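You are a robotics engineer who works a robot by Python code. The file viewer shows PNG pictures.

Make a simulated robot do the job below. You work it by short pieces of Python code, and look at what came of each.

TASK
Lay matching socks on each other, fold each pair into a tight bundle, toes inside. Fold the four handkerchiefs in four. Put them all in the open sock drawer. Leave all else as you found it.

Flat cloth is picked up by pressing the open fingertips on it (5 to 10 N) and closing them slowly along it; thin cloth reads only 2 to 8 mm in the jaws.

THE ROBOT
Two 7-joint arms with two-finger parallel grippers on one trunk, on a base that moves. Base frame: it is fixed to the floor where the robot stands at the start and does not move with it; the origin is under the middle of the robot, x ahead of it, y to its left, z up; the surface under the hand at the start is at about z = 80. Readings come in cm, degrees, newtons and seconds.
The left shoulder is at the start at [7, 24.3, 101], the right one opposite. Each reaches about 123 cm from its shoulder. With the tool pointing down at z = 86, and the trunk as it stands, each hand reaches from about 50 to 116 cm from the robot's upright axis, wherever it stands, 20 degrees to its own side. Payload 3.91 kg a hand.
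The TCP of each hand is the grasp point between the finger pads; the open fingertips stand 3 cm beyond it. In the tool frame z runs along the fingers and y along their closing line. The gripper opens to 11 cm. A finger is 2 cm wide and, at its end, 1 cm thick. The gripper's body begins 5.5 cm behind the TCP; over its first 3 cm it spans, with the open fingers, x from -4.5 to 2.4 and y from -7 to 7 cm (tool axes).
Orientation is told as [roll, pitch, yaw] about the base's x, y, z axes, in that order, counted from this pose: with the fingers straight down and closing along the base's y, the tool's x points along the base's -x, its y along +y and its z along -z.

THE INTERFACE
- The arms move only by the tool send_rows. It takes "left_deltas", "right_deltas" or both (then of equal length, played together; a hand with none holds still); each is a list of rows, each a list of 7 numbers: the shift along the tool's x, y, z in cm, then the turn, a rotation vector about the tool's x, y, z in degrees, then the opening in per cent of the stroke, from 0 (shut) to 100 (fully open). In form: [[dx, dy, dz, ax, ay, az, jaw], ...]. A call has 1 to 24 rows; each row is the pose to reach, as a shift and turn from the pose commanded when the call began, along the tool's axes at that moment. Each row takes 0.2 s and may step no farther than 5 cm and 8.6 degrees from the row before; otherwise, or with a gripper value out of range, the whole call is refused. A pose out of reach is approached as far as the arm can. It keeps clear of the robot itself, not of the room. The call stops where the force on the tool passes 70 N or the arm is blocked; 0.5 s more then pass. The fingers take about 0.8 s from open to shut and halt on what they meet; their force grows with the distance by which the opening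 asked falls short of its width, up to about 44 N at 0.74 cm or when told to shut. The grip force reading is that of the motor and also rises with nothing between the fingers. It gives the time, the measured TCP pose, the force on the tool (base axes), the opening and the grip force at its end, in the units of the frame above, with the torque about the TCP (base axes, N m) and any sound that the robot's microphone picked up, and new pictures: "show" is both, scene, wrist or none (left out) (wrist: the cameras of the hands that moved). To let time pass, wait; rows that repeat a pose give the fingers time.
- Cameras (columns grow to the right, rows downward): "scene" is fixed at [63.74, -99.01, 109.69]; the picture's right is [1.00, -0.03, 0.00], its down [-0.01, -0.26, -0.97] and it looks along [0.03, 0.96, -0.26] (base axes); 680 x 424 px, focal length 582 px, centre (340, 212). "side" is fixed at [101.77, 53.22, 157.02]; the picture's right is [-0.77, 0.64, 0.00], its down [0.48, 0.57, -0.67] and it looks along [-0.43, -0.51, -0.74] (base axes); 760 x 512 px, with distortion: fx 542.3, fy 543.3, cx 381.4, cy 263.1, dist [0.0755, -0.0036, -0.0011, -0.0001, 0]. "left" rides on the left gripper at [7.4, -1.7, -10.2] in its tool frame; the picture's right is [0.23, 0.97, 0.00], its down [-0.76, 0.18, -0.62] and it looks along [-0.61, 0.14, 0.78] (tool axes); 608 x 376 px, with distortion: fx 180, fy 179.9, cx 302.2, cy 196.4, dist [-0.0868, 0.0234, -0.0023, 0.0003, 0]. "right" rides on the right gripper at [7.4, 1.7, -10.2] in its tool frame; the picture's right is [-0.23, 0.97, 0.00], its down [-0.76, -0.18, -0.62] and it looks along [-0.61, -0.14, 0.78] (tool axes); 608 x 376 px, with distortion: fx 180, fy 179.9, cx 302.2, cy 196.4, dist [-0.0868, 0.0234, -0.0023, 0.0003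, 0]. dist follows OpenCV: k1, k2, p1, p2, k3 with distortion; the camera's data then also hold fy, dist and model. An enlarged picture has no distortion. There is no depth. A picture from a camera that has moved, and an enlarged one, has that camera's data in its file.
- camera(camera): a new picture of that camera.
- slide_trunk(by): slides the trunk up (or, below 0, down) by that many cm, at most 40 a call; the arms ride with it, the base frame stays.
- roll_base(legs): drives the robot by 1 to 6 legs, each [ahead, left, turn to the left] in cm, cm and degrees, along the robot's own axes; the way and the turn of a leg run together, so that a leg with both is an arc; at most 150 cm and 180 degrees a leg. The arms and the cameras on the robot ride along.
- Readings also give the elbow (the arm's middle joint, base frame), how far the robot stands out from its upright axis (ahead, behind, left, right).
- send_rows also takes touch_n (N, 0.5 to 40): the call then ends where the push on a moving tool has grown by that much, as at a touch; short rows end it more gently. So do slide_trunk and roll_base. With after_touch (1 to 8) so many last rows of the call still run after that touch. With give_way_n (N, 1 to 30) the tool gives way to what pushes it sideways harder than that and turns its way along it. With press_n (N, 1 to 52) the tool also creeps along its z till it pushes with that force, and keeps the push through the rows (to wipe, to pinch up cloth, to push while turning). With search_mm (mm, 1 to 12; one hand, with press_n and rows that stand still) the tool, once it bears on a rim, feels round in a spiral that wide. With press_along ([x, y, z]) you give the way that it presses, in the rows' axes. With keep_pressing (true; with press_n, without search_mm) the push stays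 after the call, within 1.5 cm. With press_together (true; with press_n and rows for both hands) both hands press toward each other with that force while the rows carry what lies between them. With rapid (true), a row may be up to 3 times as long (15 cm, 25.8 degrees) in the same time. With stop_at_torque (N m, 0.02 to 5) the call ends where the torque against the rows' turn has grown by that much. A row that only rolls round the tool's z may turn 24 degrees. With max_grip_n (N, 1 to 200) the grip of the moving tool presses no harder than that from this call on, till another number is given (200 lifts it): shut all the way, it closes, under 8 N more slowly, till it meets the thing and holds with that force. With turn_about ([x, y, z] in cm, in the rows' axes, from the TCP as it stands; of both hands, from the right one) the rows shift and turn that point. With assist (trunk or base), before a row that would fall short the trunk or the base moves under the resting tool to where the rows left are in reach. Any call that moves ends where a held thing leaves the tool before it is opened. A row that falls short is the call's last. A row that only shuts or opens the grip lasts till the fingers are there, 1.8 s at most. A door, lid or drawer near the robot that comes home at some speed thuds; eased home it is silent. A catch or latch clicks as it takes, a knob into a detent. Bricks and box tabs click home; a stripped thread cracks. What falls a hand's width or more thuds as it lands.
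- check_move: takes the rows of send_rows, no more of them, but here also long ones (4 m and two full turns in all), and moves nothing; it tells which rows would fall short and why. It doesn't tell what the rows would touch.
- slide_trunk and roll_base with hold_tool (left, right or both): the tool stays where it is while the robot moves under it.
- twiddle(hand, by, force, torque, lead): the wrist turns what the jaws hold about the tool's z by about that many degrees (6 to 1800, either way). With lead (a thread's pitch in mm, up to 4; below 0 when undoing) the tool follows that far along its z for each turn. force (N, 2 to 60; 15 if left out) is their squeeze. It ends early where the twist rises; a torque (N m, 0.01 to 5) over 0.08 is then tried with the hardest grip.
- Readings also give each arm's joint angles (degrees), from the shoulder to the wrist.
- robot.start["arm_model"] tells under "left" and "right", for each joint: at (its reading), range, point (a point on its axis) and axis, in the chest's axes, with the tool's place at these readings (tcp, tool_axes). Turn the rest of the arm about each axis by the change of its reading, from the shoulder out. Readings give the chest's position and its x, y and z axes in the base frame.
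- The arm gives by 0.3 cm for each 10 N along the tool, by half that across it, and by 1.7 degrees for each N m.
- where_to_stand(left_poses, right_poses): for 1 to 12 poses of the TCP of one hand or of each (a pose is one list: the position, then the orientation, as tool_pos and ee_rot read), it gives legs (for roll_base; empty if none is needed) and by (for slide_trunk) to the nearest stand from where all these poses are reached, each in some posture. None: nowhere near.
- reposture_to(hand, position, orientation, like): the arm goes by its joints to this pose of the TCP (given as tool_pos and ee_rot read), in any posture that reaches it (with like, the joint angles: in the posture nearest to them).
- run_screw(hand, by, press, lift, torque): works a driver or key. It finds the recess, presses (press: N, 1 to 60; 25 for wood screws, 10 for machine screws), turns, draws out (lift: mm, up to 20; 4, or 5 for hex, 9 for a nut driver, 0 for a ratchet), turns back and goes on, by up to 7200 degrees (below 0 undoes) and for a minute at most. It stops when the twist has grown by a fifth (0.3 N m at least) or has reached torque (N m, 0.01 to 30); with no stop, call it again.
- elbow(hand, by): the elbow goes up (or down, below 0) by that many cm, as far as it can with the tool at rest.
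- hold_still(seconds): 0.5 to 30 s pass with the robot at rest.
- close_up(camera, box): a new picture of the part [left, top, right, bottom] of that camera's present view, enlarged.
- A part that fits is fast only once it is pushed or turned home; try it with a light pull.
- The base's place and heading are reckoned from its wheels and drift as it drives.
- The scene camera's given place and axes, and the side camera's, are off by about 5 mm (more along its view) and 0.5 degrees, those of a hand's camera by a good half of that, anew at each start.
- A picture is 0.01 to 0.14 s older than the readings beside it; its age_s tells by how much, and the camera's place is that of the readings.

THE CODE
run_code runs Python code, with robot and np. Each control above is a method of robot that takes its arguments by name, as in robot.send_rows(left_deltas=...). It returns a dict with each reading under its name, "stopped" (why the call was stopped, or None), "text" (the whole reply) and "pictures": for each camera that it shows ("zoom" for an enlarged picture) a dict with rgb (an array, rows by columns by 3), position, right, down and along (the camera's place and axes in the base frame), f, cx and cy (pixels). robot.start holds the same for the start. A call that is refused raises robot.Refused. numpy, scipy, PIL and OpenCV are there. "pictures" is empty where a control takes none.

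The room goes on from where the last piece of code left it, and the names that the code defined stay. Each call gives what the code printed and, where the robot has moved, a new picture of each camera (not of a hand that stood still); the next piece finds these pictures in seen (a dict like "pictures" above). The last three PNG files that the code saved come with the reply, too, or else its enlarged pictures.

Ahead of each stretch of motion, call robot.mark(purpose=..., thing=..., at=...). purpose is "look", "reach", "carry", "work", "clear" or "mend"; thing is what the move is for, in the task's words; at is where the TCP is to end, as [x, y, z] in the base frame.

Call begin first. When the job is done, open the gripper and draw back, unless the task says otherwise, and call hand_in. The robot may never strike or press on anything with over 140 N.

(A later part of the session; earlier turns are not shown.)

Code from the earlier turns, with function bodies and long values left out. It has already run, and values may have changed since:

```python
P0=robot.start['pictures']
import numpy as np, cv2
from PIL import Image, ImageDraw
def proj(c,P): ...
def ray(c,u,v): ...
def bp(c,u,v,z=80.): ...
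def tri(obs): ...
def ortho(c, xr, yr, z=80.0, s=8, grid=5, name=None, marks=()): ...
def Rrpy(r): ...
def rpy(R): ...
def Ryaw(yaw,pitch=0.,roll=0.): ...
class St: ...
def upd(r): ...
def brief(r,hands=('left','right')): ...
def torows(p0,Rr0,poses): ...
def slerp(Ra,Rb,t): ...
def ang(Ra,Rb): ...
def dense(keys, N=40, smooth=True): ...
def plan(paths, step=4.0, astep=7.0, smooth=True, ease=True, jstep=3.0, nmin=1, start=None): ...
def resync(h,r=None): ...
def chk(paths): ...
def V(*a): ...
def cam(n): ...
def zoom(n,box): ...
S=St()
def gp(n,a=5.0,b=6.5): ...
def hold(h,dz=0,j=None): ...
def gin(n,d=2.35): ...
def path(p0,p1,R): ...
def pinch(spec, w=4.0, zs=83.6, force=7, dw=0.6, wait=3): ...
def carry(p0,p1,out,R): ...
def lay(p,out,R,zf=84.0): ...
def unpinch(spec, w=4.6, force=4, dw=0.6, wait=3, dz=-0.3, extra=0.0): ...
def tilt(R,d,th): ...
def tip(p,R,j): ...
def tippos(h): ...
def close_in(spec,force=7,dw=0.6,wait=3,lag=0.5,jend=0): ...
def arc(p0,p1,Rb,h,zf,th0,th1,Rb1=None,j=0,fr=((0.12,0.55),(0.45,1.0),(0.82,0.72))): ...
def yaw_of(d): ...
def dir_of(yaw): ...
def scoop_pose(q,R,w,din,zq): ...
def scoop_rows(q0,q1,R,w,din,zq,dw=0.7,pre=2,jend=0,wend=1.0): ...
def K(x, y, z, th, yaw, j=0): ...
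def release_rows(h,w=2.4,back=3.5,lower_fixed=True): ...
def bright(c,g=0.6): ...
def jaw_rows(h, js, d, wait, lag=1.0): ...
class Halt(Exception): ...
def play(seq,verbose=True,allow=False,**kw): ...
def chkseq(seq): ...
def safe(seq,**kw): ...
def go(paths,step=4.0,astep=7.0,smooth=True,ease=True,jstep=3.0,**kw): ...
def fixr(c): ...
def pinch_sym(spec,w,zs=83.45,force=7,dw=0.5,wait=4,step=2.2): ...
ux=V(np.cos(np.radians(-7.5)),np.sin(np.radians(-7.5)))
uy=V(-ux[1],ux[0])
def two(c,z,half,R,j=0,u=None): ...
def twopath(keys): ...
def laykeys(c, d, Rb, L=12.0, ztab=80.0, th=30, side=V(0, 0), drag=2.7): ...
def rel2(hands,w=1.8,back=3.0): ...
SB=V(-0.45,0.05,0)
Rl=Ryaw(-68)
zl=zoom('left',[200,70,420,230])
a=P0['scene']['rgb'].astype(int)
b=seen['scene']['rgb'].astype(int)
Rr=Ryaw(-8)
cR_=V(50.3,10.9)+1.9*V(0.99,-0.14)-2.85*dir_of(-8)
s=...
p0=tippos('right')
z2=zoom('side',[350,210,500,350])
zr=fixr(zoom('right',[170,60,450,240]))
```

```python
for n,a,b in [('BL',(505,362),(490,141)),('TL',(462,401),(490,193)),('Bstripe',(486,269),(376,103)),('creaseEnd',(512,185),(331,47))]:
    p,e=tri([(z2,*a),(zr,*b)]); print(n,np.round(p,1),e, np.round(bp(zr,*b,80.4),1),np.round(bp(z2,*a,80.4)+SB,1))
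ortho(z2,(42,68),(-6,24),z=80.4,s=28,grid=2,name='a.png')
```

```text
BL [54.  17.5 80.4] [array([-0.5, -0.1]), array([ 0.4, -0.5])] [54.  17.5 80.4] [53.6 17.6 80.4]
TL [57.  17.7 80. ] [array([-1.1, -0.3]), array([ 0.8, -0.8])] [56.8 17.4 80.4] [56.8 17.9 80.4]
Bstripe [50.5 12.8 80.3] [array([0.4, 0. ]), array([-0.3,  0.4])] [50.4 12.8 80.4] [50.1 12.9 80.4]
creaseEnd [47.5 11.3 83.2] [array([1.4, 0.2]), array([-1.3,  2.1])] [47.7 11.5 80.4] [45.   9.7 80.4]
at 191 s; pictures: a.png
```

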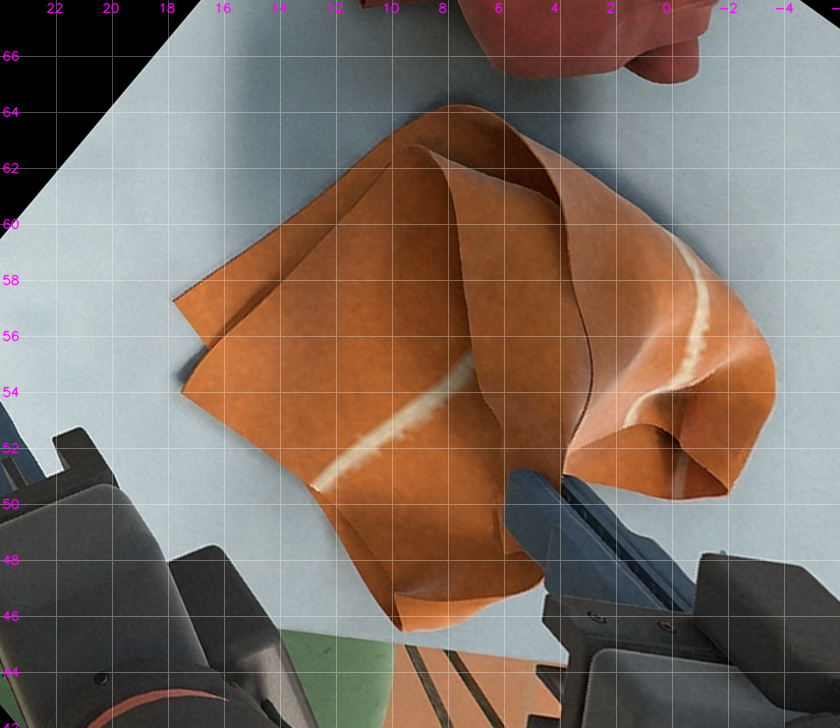

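```python
p0=tippos('right')
r=go({'right':[tip(p0+V(0.8,0.3,-3.4),Rr,0)]},step=2,verbose=False)
pl=(S.cp['right'],Rr,2.6)
e1=V(-0.61,-0.79); nb=V(0.79,-0.61); BL=V(54.0,17.5)
cB=BL+1.9*e1+3.0*nb; Rb=Ryaw(52)
s1={'right':[pl,pl],'left':[hold('left')]*2}
s2=plan({'right':[(S.cp['right']+V(0,0,4.5),Ryaw(-5),3),(V(54.5,11.5,89.5),Ryaw(35),3.6),(V(*cB,88),Rb,3.6)],
         'left':[(V(59,31,93),Ryaw(-85),3.6),(V(62,35,93),Ryaw(-120),3.6),(V(63,36,93),Ryaw(-138),3.6)]},start={h:s1[h][-1] for h in s1},step=2.5,astep=8)
r=safe({h:s1[h]+s2[h] for h in s1})
zr=fixr(zoom('right',[170,40,450,240]))
ortho(zr,(44,68),(0,24),z=80.4,s=28,grid=2,name='a.png',marks=[BL,cB])
```

```text
t=195.1 stop=None
  R p=[55.17, 14.21, 87.84] rot=[-0.2, 0.3, 52.1] F=[-0.1, 0.4, 0.1] w=3.54 g=0.0
  L p=[63.01, 36.17, 92.78] rot=[0.1, -0.7, -137.6] F=[-0.2, -0.2, 0.0] w=3.59 g=0.1
  left joints allow a turn about the tool's z of: [80.0, -260.0] | right joints allow a turn about the tool's z of: [350.0, -40.0]
at 195 s; pictures: scene, right, left, side, a.png
```

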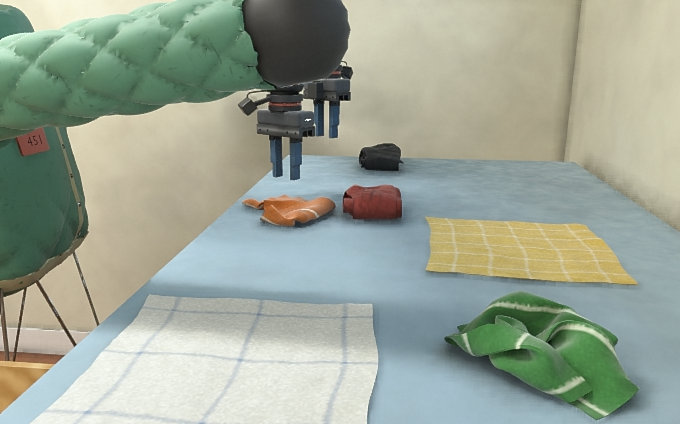

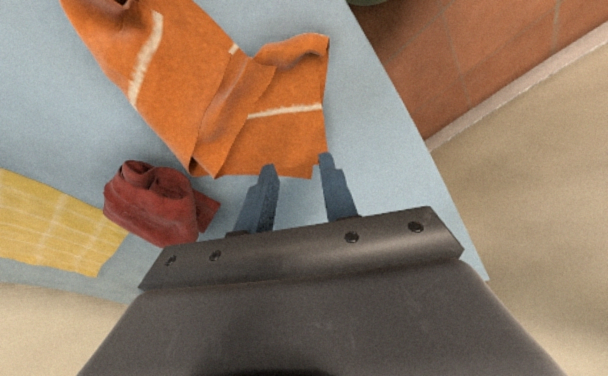

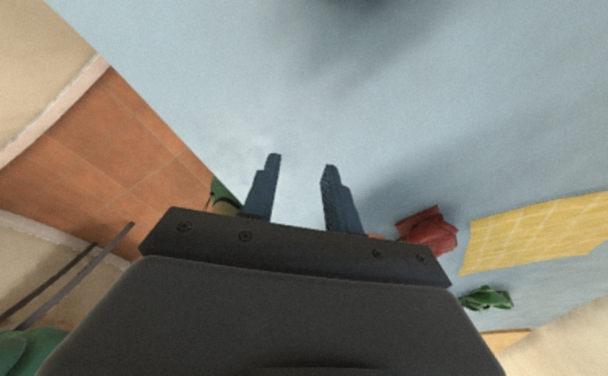

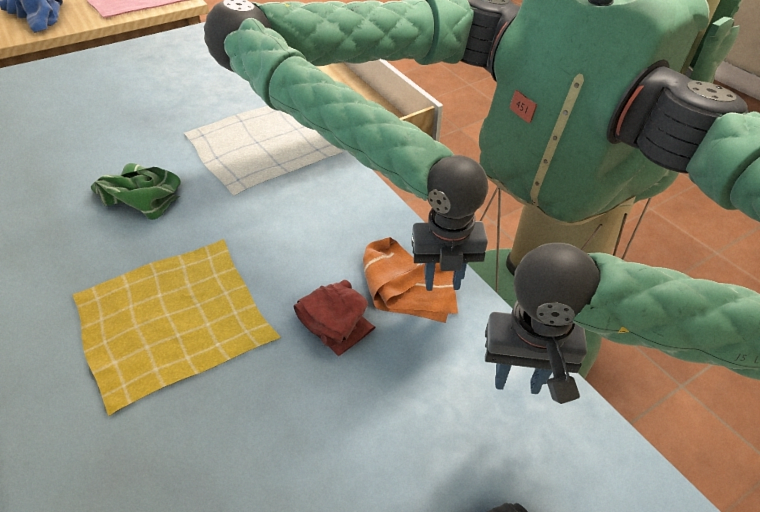

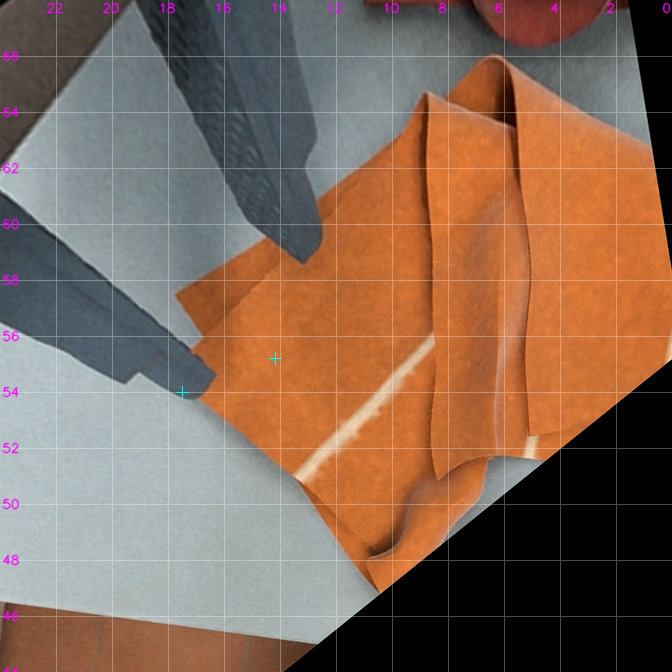

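```python
cB=V(54.5,17.7)+1.9*e1+3.0*nb
r=go({'right':[tip(V(*cB,81.8),Rb,3.6),tip(V(*cB,80.4),Rb,3.6)]},step=2.2,verbose=False)
r=play({'right':jaw_rows('right',[3.1,2.6,2.15,1.7,1.25,0,0],V(0,0),5)},press_n=7)
if r['right_width']>0.12:
    p0=tippos('right')
    r=go({'right':[tip(p0+V(-0.6,-0.8,3),Ryaw(48),0),tip(p0+V(-2.5,-3.2,6.5),Ryaw(30),0)]},step=1.8)
z=zoom('scene',[220,150,360,240])
z2=zoom('side',[350,210,500,350])
zr=fixr(zoom('right',[170,40,450,240]))
```

```text
t=204.5 stop=None
  R p=[55.68, 14.37, 83.18] rot=[-0.3, -0.2, 51.9] F=[-0.9, 0.4, 9.8] w=0.33 g=4.9
  right joints allow a turn about the tool's z of: [340.0, -30.0]
t=206.2 stop=None
  R p=[53.22, 11.23, 89.67] rot=[0.0, 0.2, 30.5] F=[-0.2, 0.6, 0.1] w=0.15 g=43.7
  right joints allow a turn about the tool's z of: [340.0, -60.0]
at 206 s; pictures: scene, right, side, 263_zoom.png, 264_zoom.png, 265_zoom.png
```

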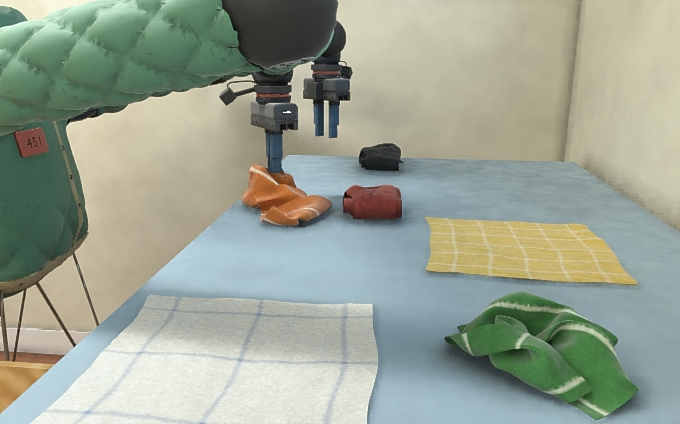

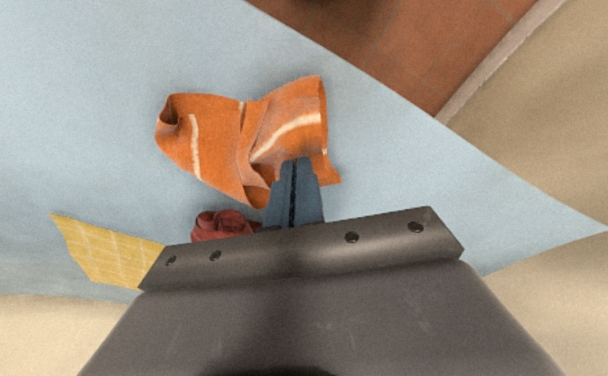

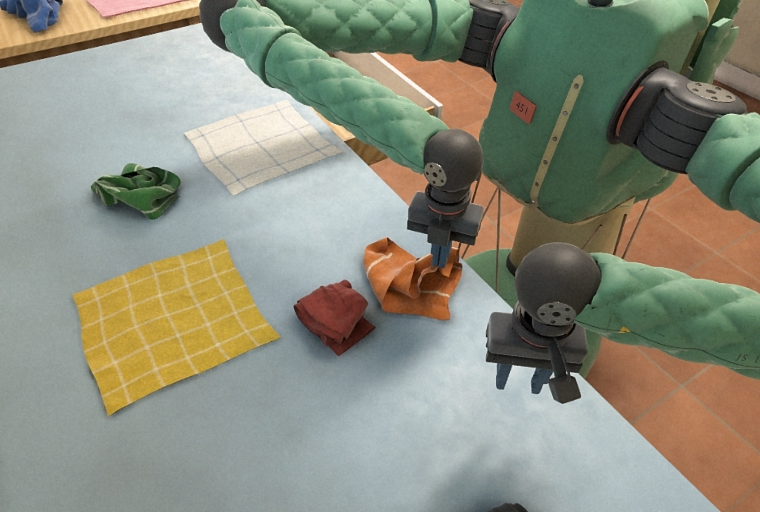

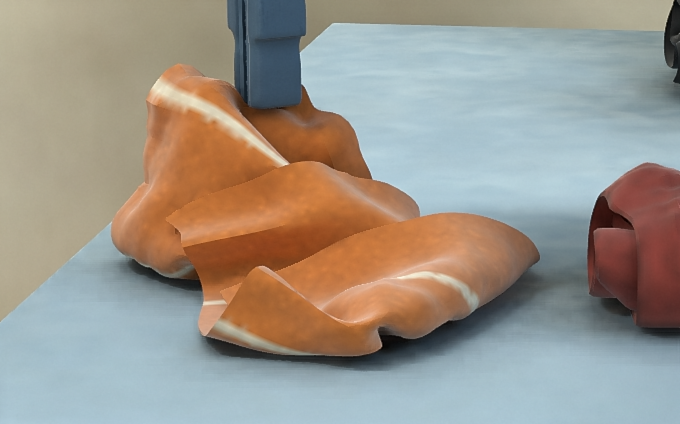

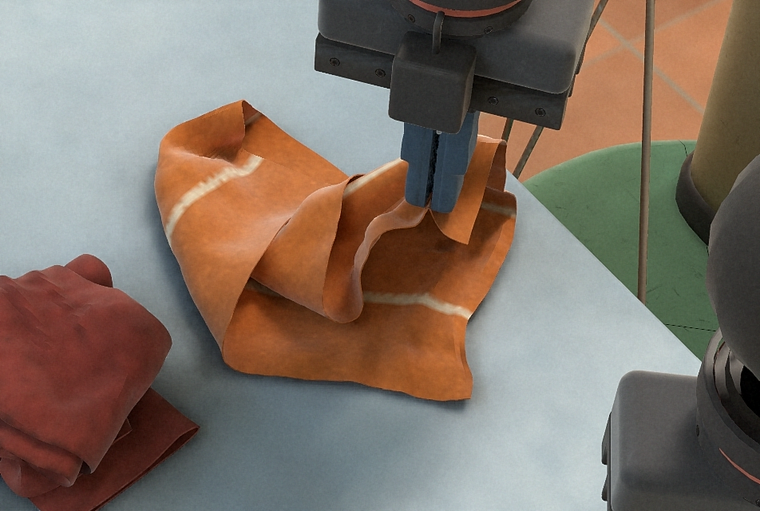

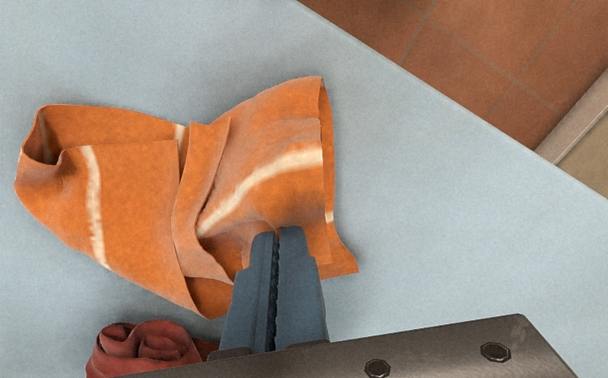

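```python
Rt=Ryaw(-138)
s=plan({'right':[tip(V(51.5,6,90.5),Ryaw(-10),0),tip(V(50.5,1,91.5),Ryaw(-55),0),tip(V(50.5,-3.5,90),Ryaw(-88),0)],
        'left':[(V(63,35,93),Rt,3.6),(V(61,28,92),Rt,3.6),(V(56.8,16.5,88.5),Rt,3.6)]},step=2.5,astep=8)
r=safe(s)
zl=zoom('left',[200,70,420,230])
ortho(zl,(44,68),(2,26),z=80.3,s=28,grid=2,name='a.png')
```

```text
t=210.1 stop=None
  R p=[50.6, -3.46, 93.12] rot=[-0.5, -0.4, -87.6] F=[-0.2, 0.5, -0.4] w=0.15 g=44.5
  L p=[56.79, 16.64, 88.46] rot=[0.1, -0.4, -137.9] F=[-0.2, -0.3, 0.0] w=3.59 g=0.1
  left joints allow a turn about the tool's z of: [110.0, -230.0] | right joints allow a turn about the tool's z of: [210.0, -170.0]
at 210 s; pictures: scene, right, left, side, a.png
```

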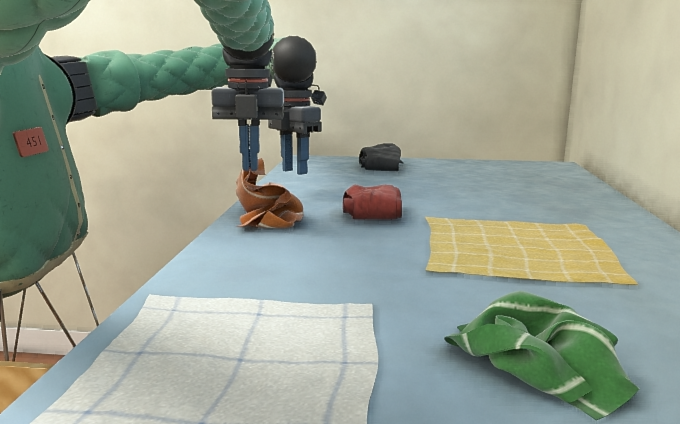

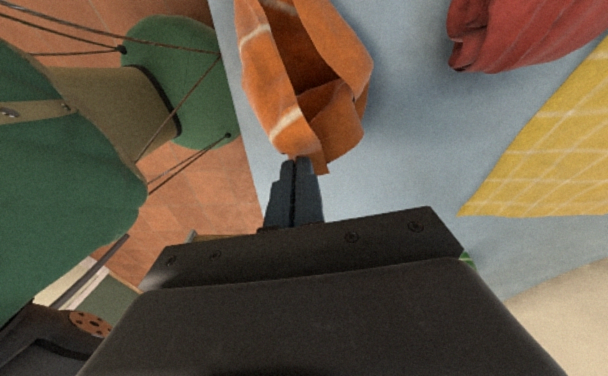

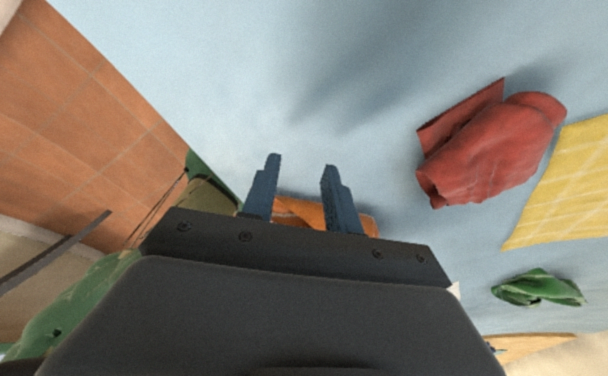

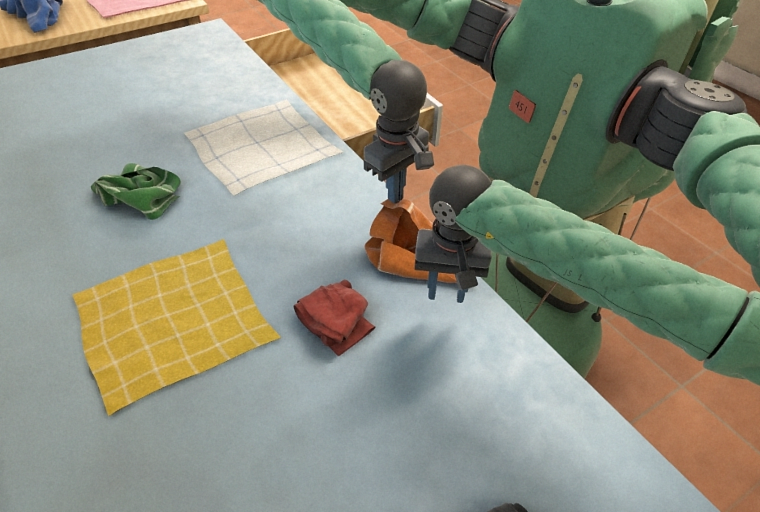

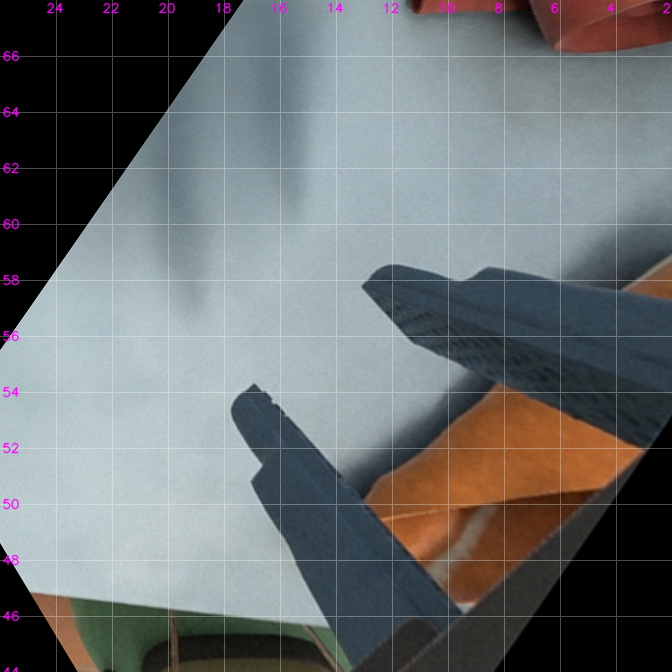

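```python
z=zoom('scene',[210,150,330,240])
z2=zoom('side',[350,180,500,310])
zl=zoom('left',[225,150,385,250])
```

```text
at 210 s; pictures: 271_zoom.png, 272_zoom.png, 273_zoom.png
```

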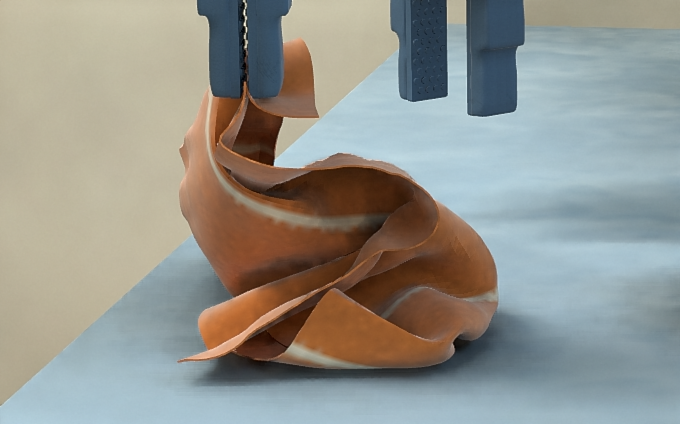

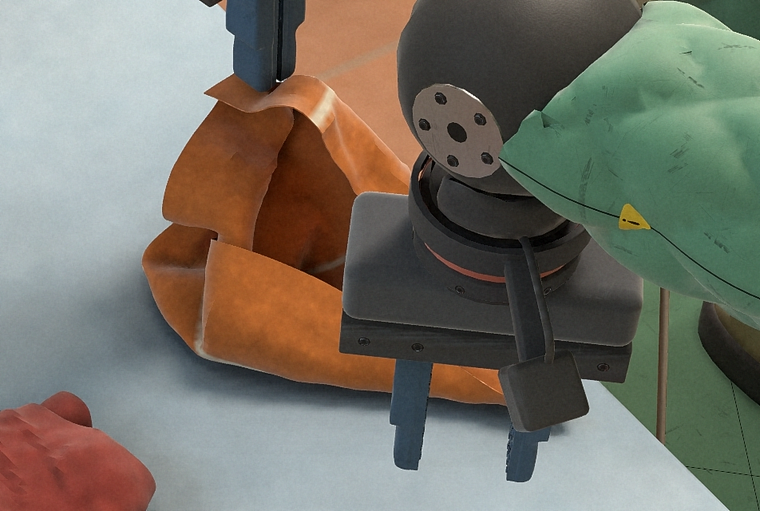

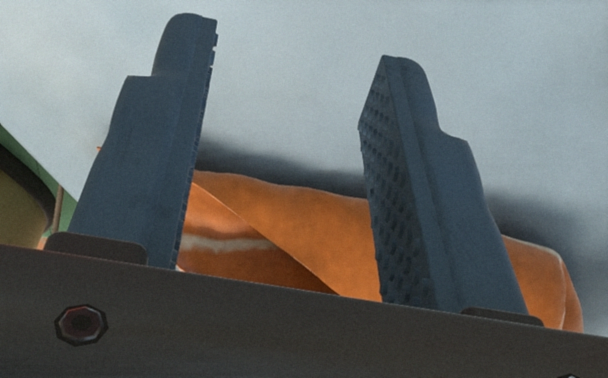

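```python
zl0=zl
print([np.round(bp(zl0,98,149,zz),1) for zz in (80.3,81.3,82.3)])
Rt=Ryaw(-62)
r=go({'left':[(V(53,16.5,89.3),Ryaw(-100),4),(V(49.3,15,89),Rt,4)]},step=2.5,astep=8)
zl=zoom('left',[210,90,410,230])
z2=zoom('side',[380,200,520,320])
```

```text
[array([48. , 15.5, 80.3]), array([48.7, 15.9, 81.3]), array([49.4, 16.3, 82.3])]
t=213.1 stop=None
  L p=[49.37, 15.05, 88.97] rot=[-0.5, -0.2, -61.8] F=[-0.1, -0.4, 0.0] w=3.89 g=0.0
  left joints allow a turn about the tool's z of: [190.0, -150.0]
at 213 s; pictures: scene, left, side, 276_zoom.png, 277_zoom.png
```

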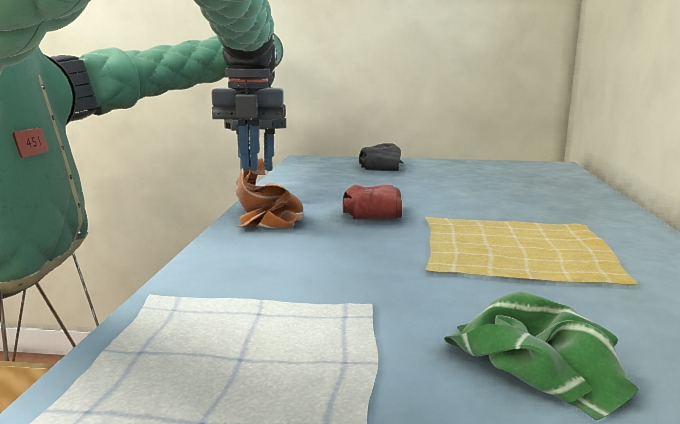

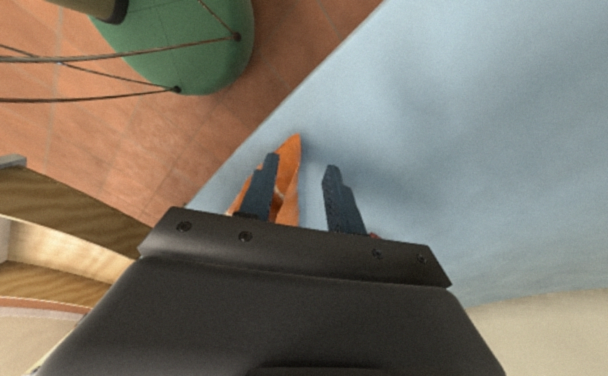

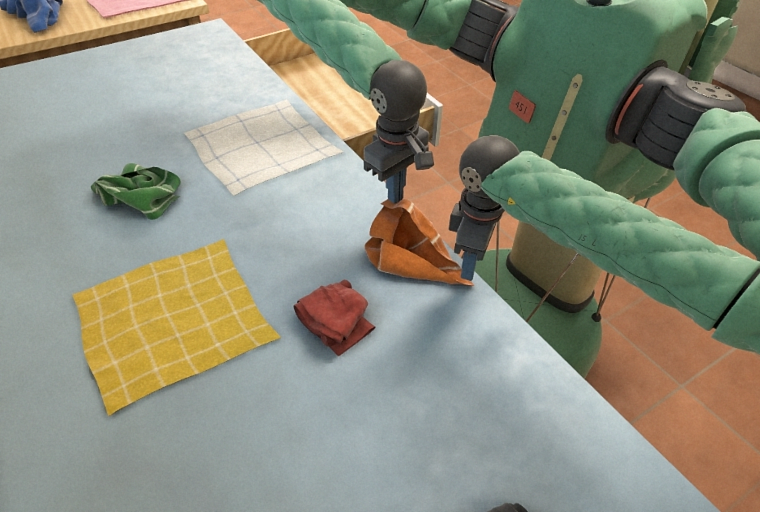

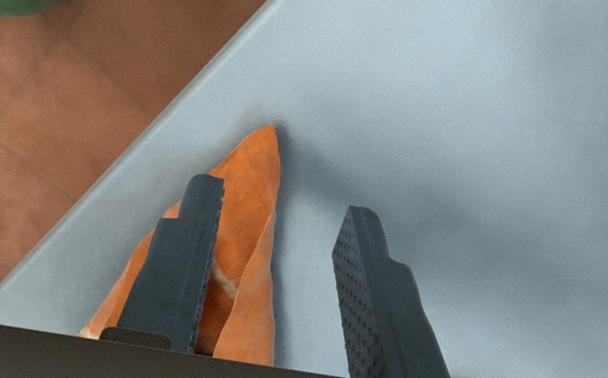

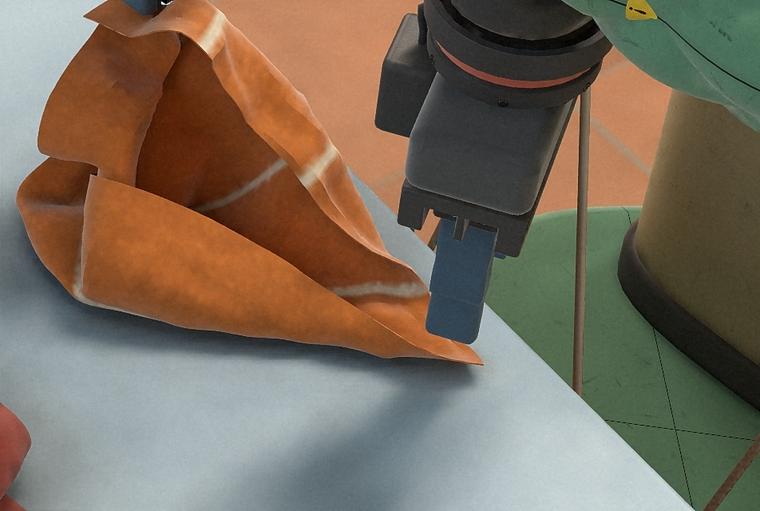

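```python
p,e=tri([(zl,274,123),(z2,483,365),(zl0,98,149)]); print(p,e)
ortho(zl,(42,60),(4,22),z=81.3,s=36,grid=1,name='a.png',marks=[p])
```

```text
[48.31323782 15.68998503 80.756118  ] [array([ 0.2, -0.5]), array([-0.6, -1.1]), array([-0.2, -1. ])]
at 213 s; pictures: a.png
```

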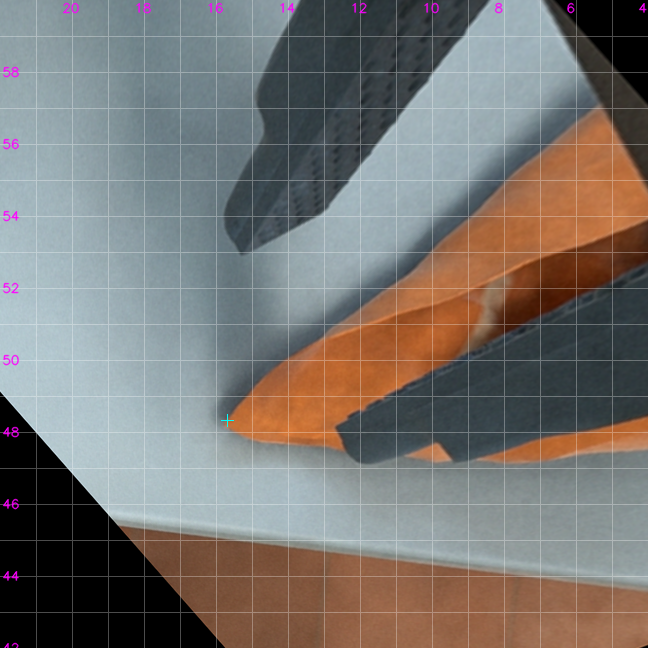

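```python
Rt=tilt(Ryaw(-72),V(0.31,-0.95),10); cT=V(49.0,13.0)
r=go({'left':[tip(V(*cT,83.5)+V(0,0.5,0),Rt,5),tip(V(*cT,80.4),Rt,5)]},step=2.0,verbose=False)
r=play({'left':jaw_rows('left',[4.2,3.4,2.6,1.9,1.25,0,0],V(0,0),2)},press_n=3.5)
zl=zoom('left',[210,90,410,230])
```

```text
t=222.4 stop=None
  L p=[48.91, 13.51, 83.09] rot=[-0.4, -10.3, -71.6] F=[0.2, -0.4, 4.4] w=0.22 g=6.2
  left joints allow a turn about the tool's z of: [180.0, -150.0]
at 222 s; pictures: scene, left, side, 282_zoom.png
```

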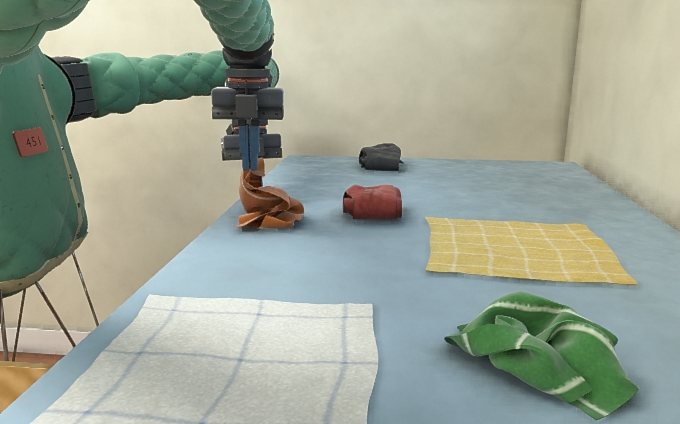

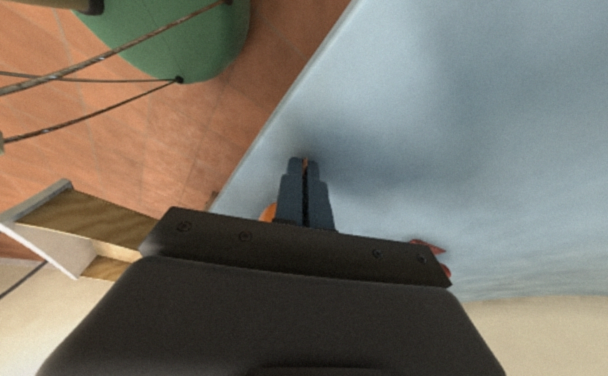

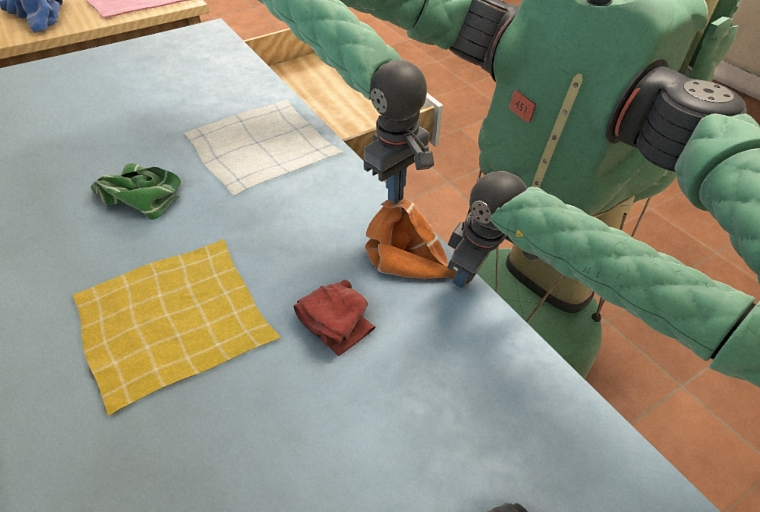

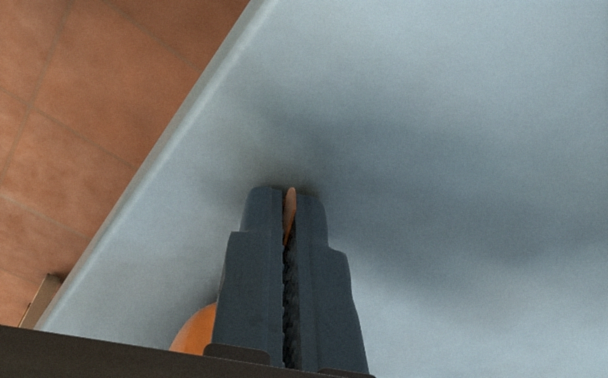

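```python
robot.mark(purpose='mend',thing='orange handkerchief: hang it open',at=[54,39,113])
RO=Ryaw(-97.5)
cH=V(54,27.5)
s=plan({'left':[tip(V(49.8,14.5,88),tilt(Ryaw(-78),V(0.31,-0.95),8),0),tip(V(51,19,99),Ryaw(-88),0),tip(V(53,28,108),Ryaw(-95),0),tip(V(*(cH+11.3*uy),110),RO,0)],
        'right':[tip(V(50.5,-4,92),Ryaw(-90),0),tip(V(50.2,-2,100),Ryaw(-93),0),tip(V(50.5,6,108),Ryaw(-96),0),tip(V(*(cH-11.3*uy),110),RO,0)]},step=2.8)
r=safe(s)
```

```text
t=226.3 stop=None
  L p=[55.58, 38.58, 113.07] rot=[-0.2, -0.2, -97.5] F=[0.0, -3.2, 0.4] w=0.22 g=6.0
  R p=[52.7, 16.46, 112.97] rot=[-0.5, -0.3, -97.3] F=[0.4, 3.2, -0.3] w=0.15 g=44.2
  left joints allow a turn about the tool's z of: [130.0, -220.0] | right joints allow a turn about the tool's z of: [210.0, -190.0]
at 226 s; pictures: scene, right, left, side
```

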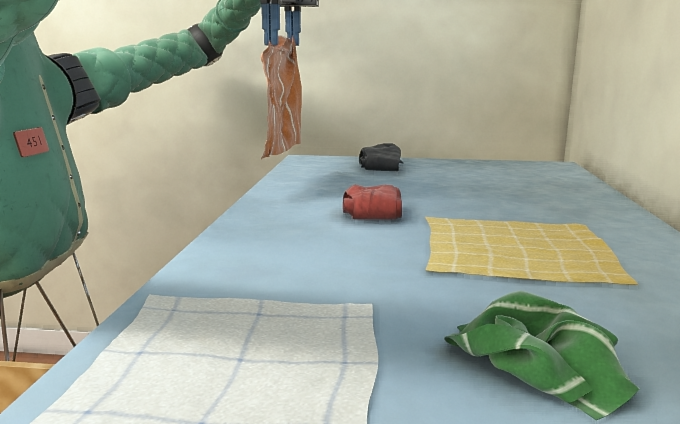

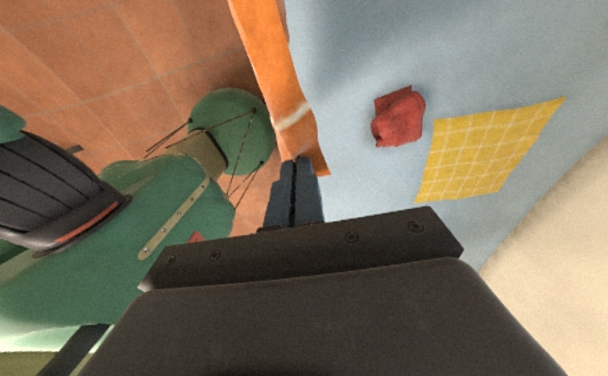

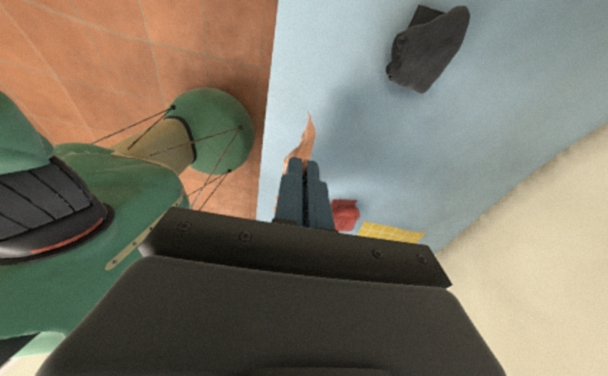

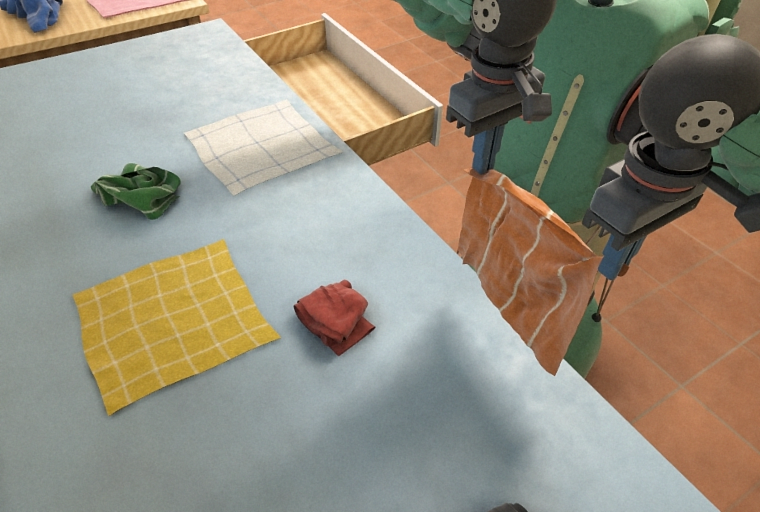

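```python
z=zoom('scene',[200,10,370,170])
z2=zoom('side',[430,140,660,390])
```

```text
at 228 s; pictures: 287_zoom.png, 288_zoom.png
```

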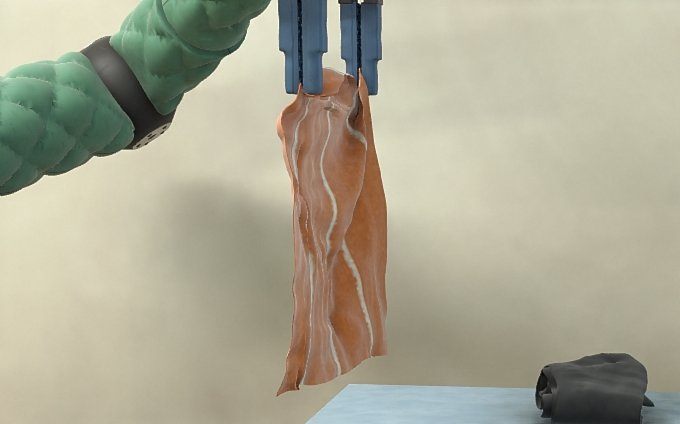

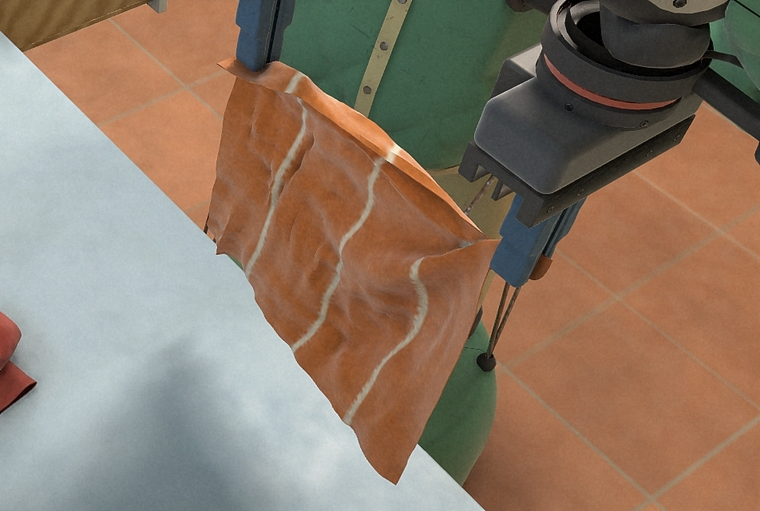

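```python
robot.mark(purpose='mend',thing='orange handkerchief: lay it flat',at=[85,38,84])
c0=V(54.6,30.6); hf=10.9
ks=[two(c0+s*ux,z,hf,tilt(RO,-ux,th)) for s,z,th in [(1.5,106.5,0),(7.5,100.3,3),(15,93.5,7),(22,87.8,11),(27.5,84.0,14),(29,82.3,15),(28.8,81.0,15)]]
r=go(twopath(ks),step=2.2)
z=zoom('scene',[270,130,450,230])
z2=zoom('side',[300,300,580,512])
```

```text
t=233.0 stop=None
  L p=[85.28, 37.46, 83.92] rot=[-15.1, 0.1, -97.4] F=[-0.2, -0.7, 0.5] w=0.22 g=6.4
  R p=[82.46, 16.05, 83.71] rot=[-15.2, -0.5, -97.2] F=[0.0, -0.1, -0.5] w=0.15 g=44.1
  left joints allow a turn about the tool's z of: [110.0, -240.0] | right joints allow a turn about the tool's z of: [210.0, -150.0]
at 233 s; pictures: scene, right, left, side, 291_zoom.png, 292_zoom.png
```

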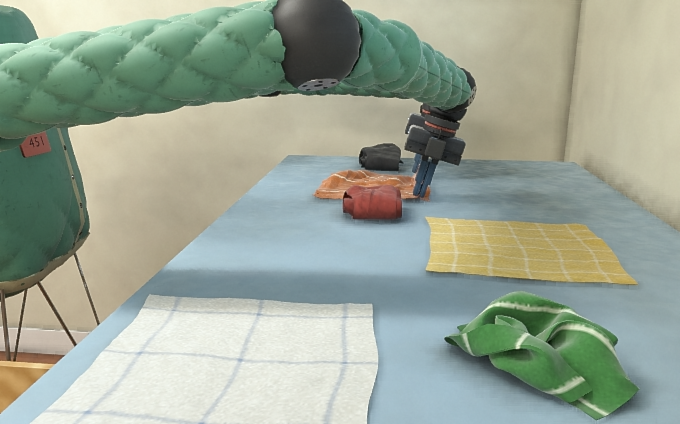

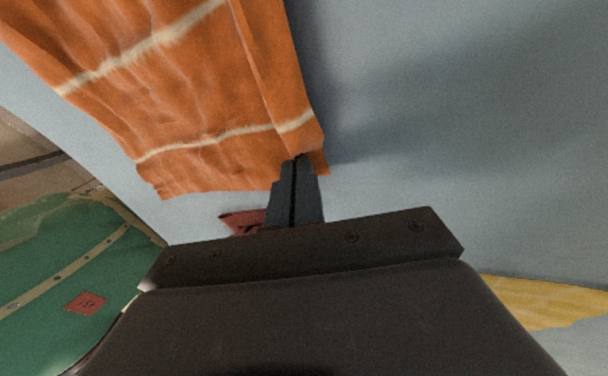

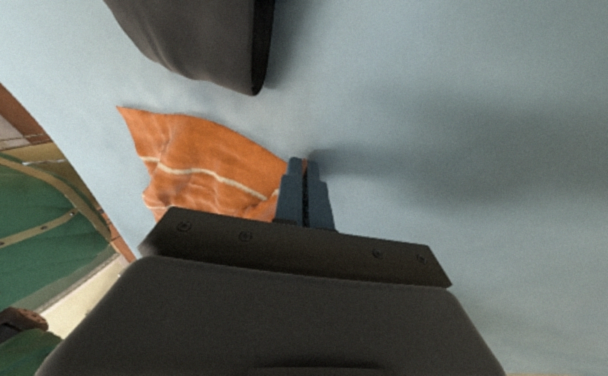

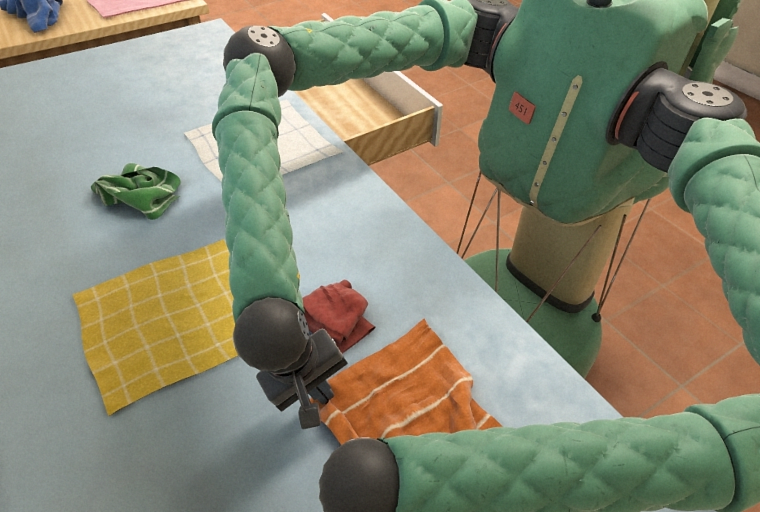

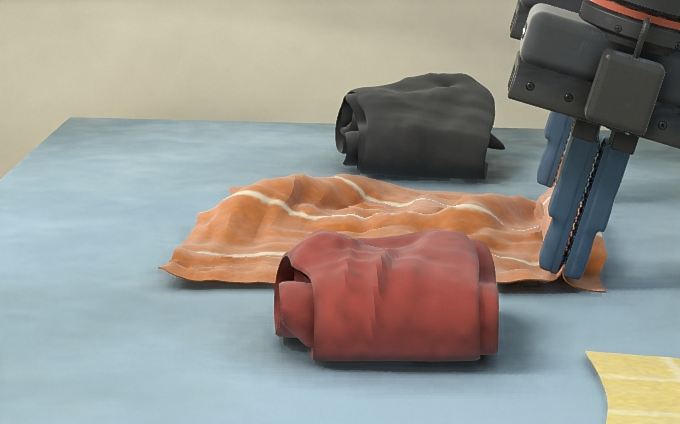

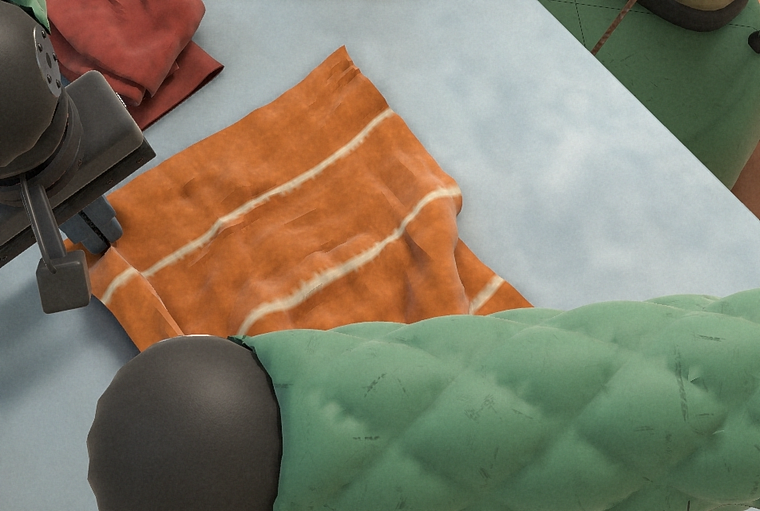

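```python
s1={}
for h in ('left','right'):
    p=(S.cp[h],S.cR[h],2.6); s1[h]=[p,p]
cm0=V(71.5,28.4)
kk=[two(cm0+11*ux,85.5,10.8,tilt(RO,-ux,12),3),two(cm0+5*ux,89,10.3,tilt(RO,-ux,4),3.6),two(cm0,89,10,RO,4)]
robot.mark(purpose='reach',thing='orange handkerchief',at=[72.8,38.3,83.2])
s2=plan(twopath(kk),start={h:s1[h][-1] for h in s1},step=2.8)
r=safe({h:s1[h]+s2[h] for h in s1})
cl=cam('left');cr=fixr(cam('right'));cs_=zoom('side',[300,300,580,512])
Image.fromarray(np.hstack([ortho(c,(54,90),(10,48),z=80.5,s=13,grid=2) for c in (cl,cr,cs_)])).save('a.png')
```

```text
t=236.5 stop=None
  L p=[72.8, 38.24, 92.11] rot=[-0.1, 0.2, -97.3] F=[0.0, -0.5, 0.4] w=3.94 g=0.1
  R p=[70.22, 18.57, 91.89] rot=[-0.4, -0.4, -97.4] F=[0.0, 0.5, -0.1] w=3.89 g=0.1
  left joints allow a turn about the tool's z of: [120.0, -220.0] | right joints allow a turn about the tool's z of: [210.0, -170.0]
at 237 s; pictures: scene, right, left, side, a.png
```

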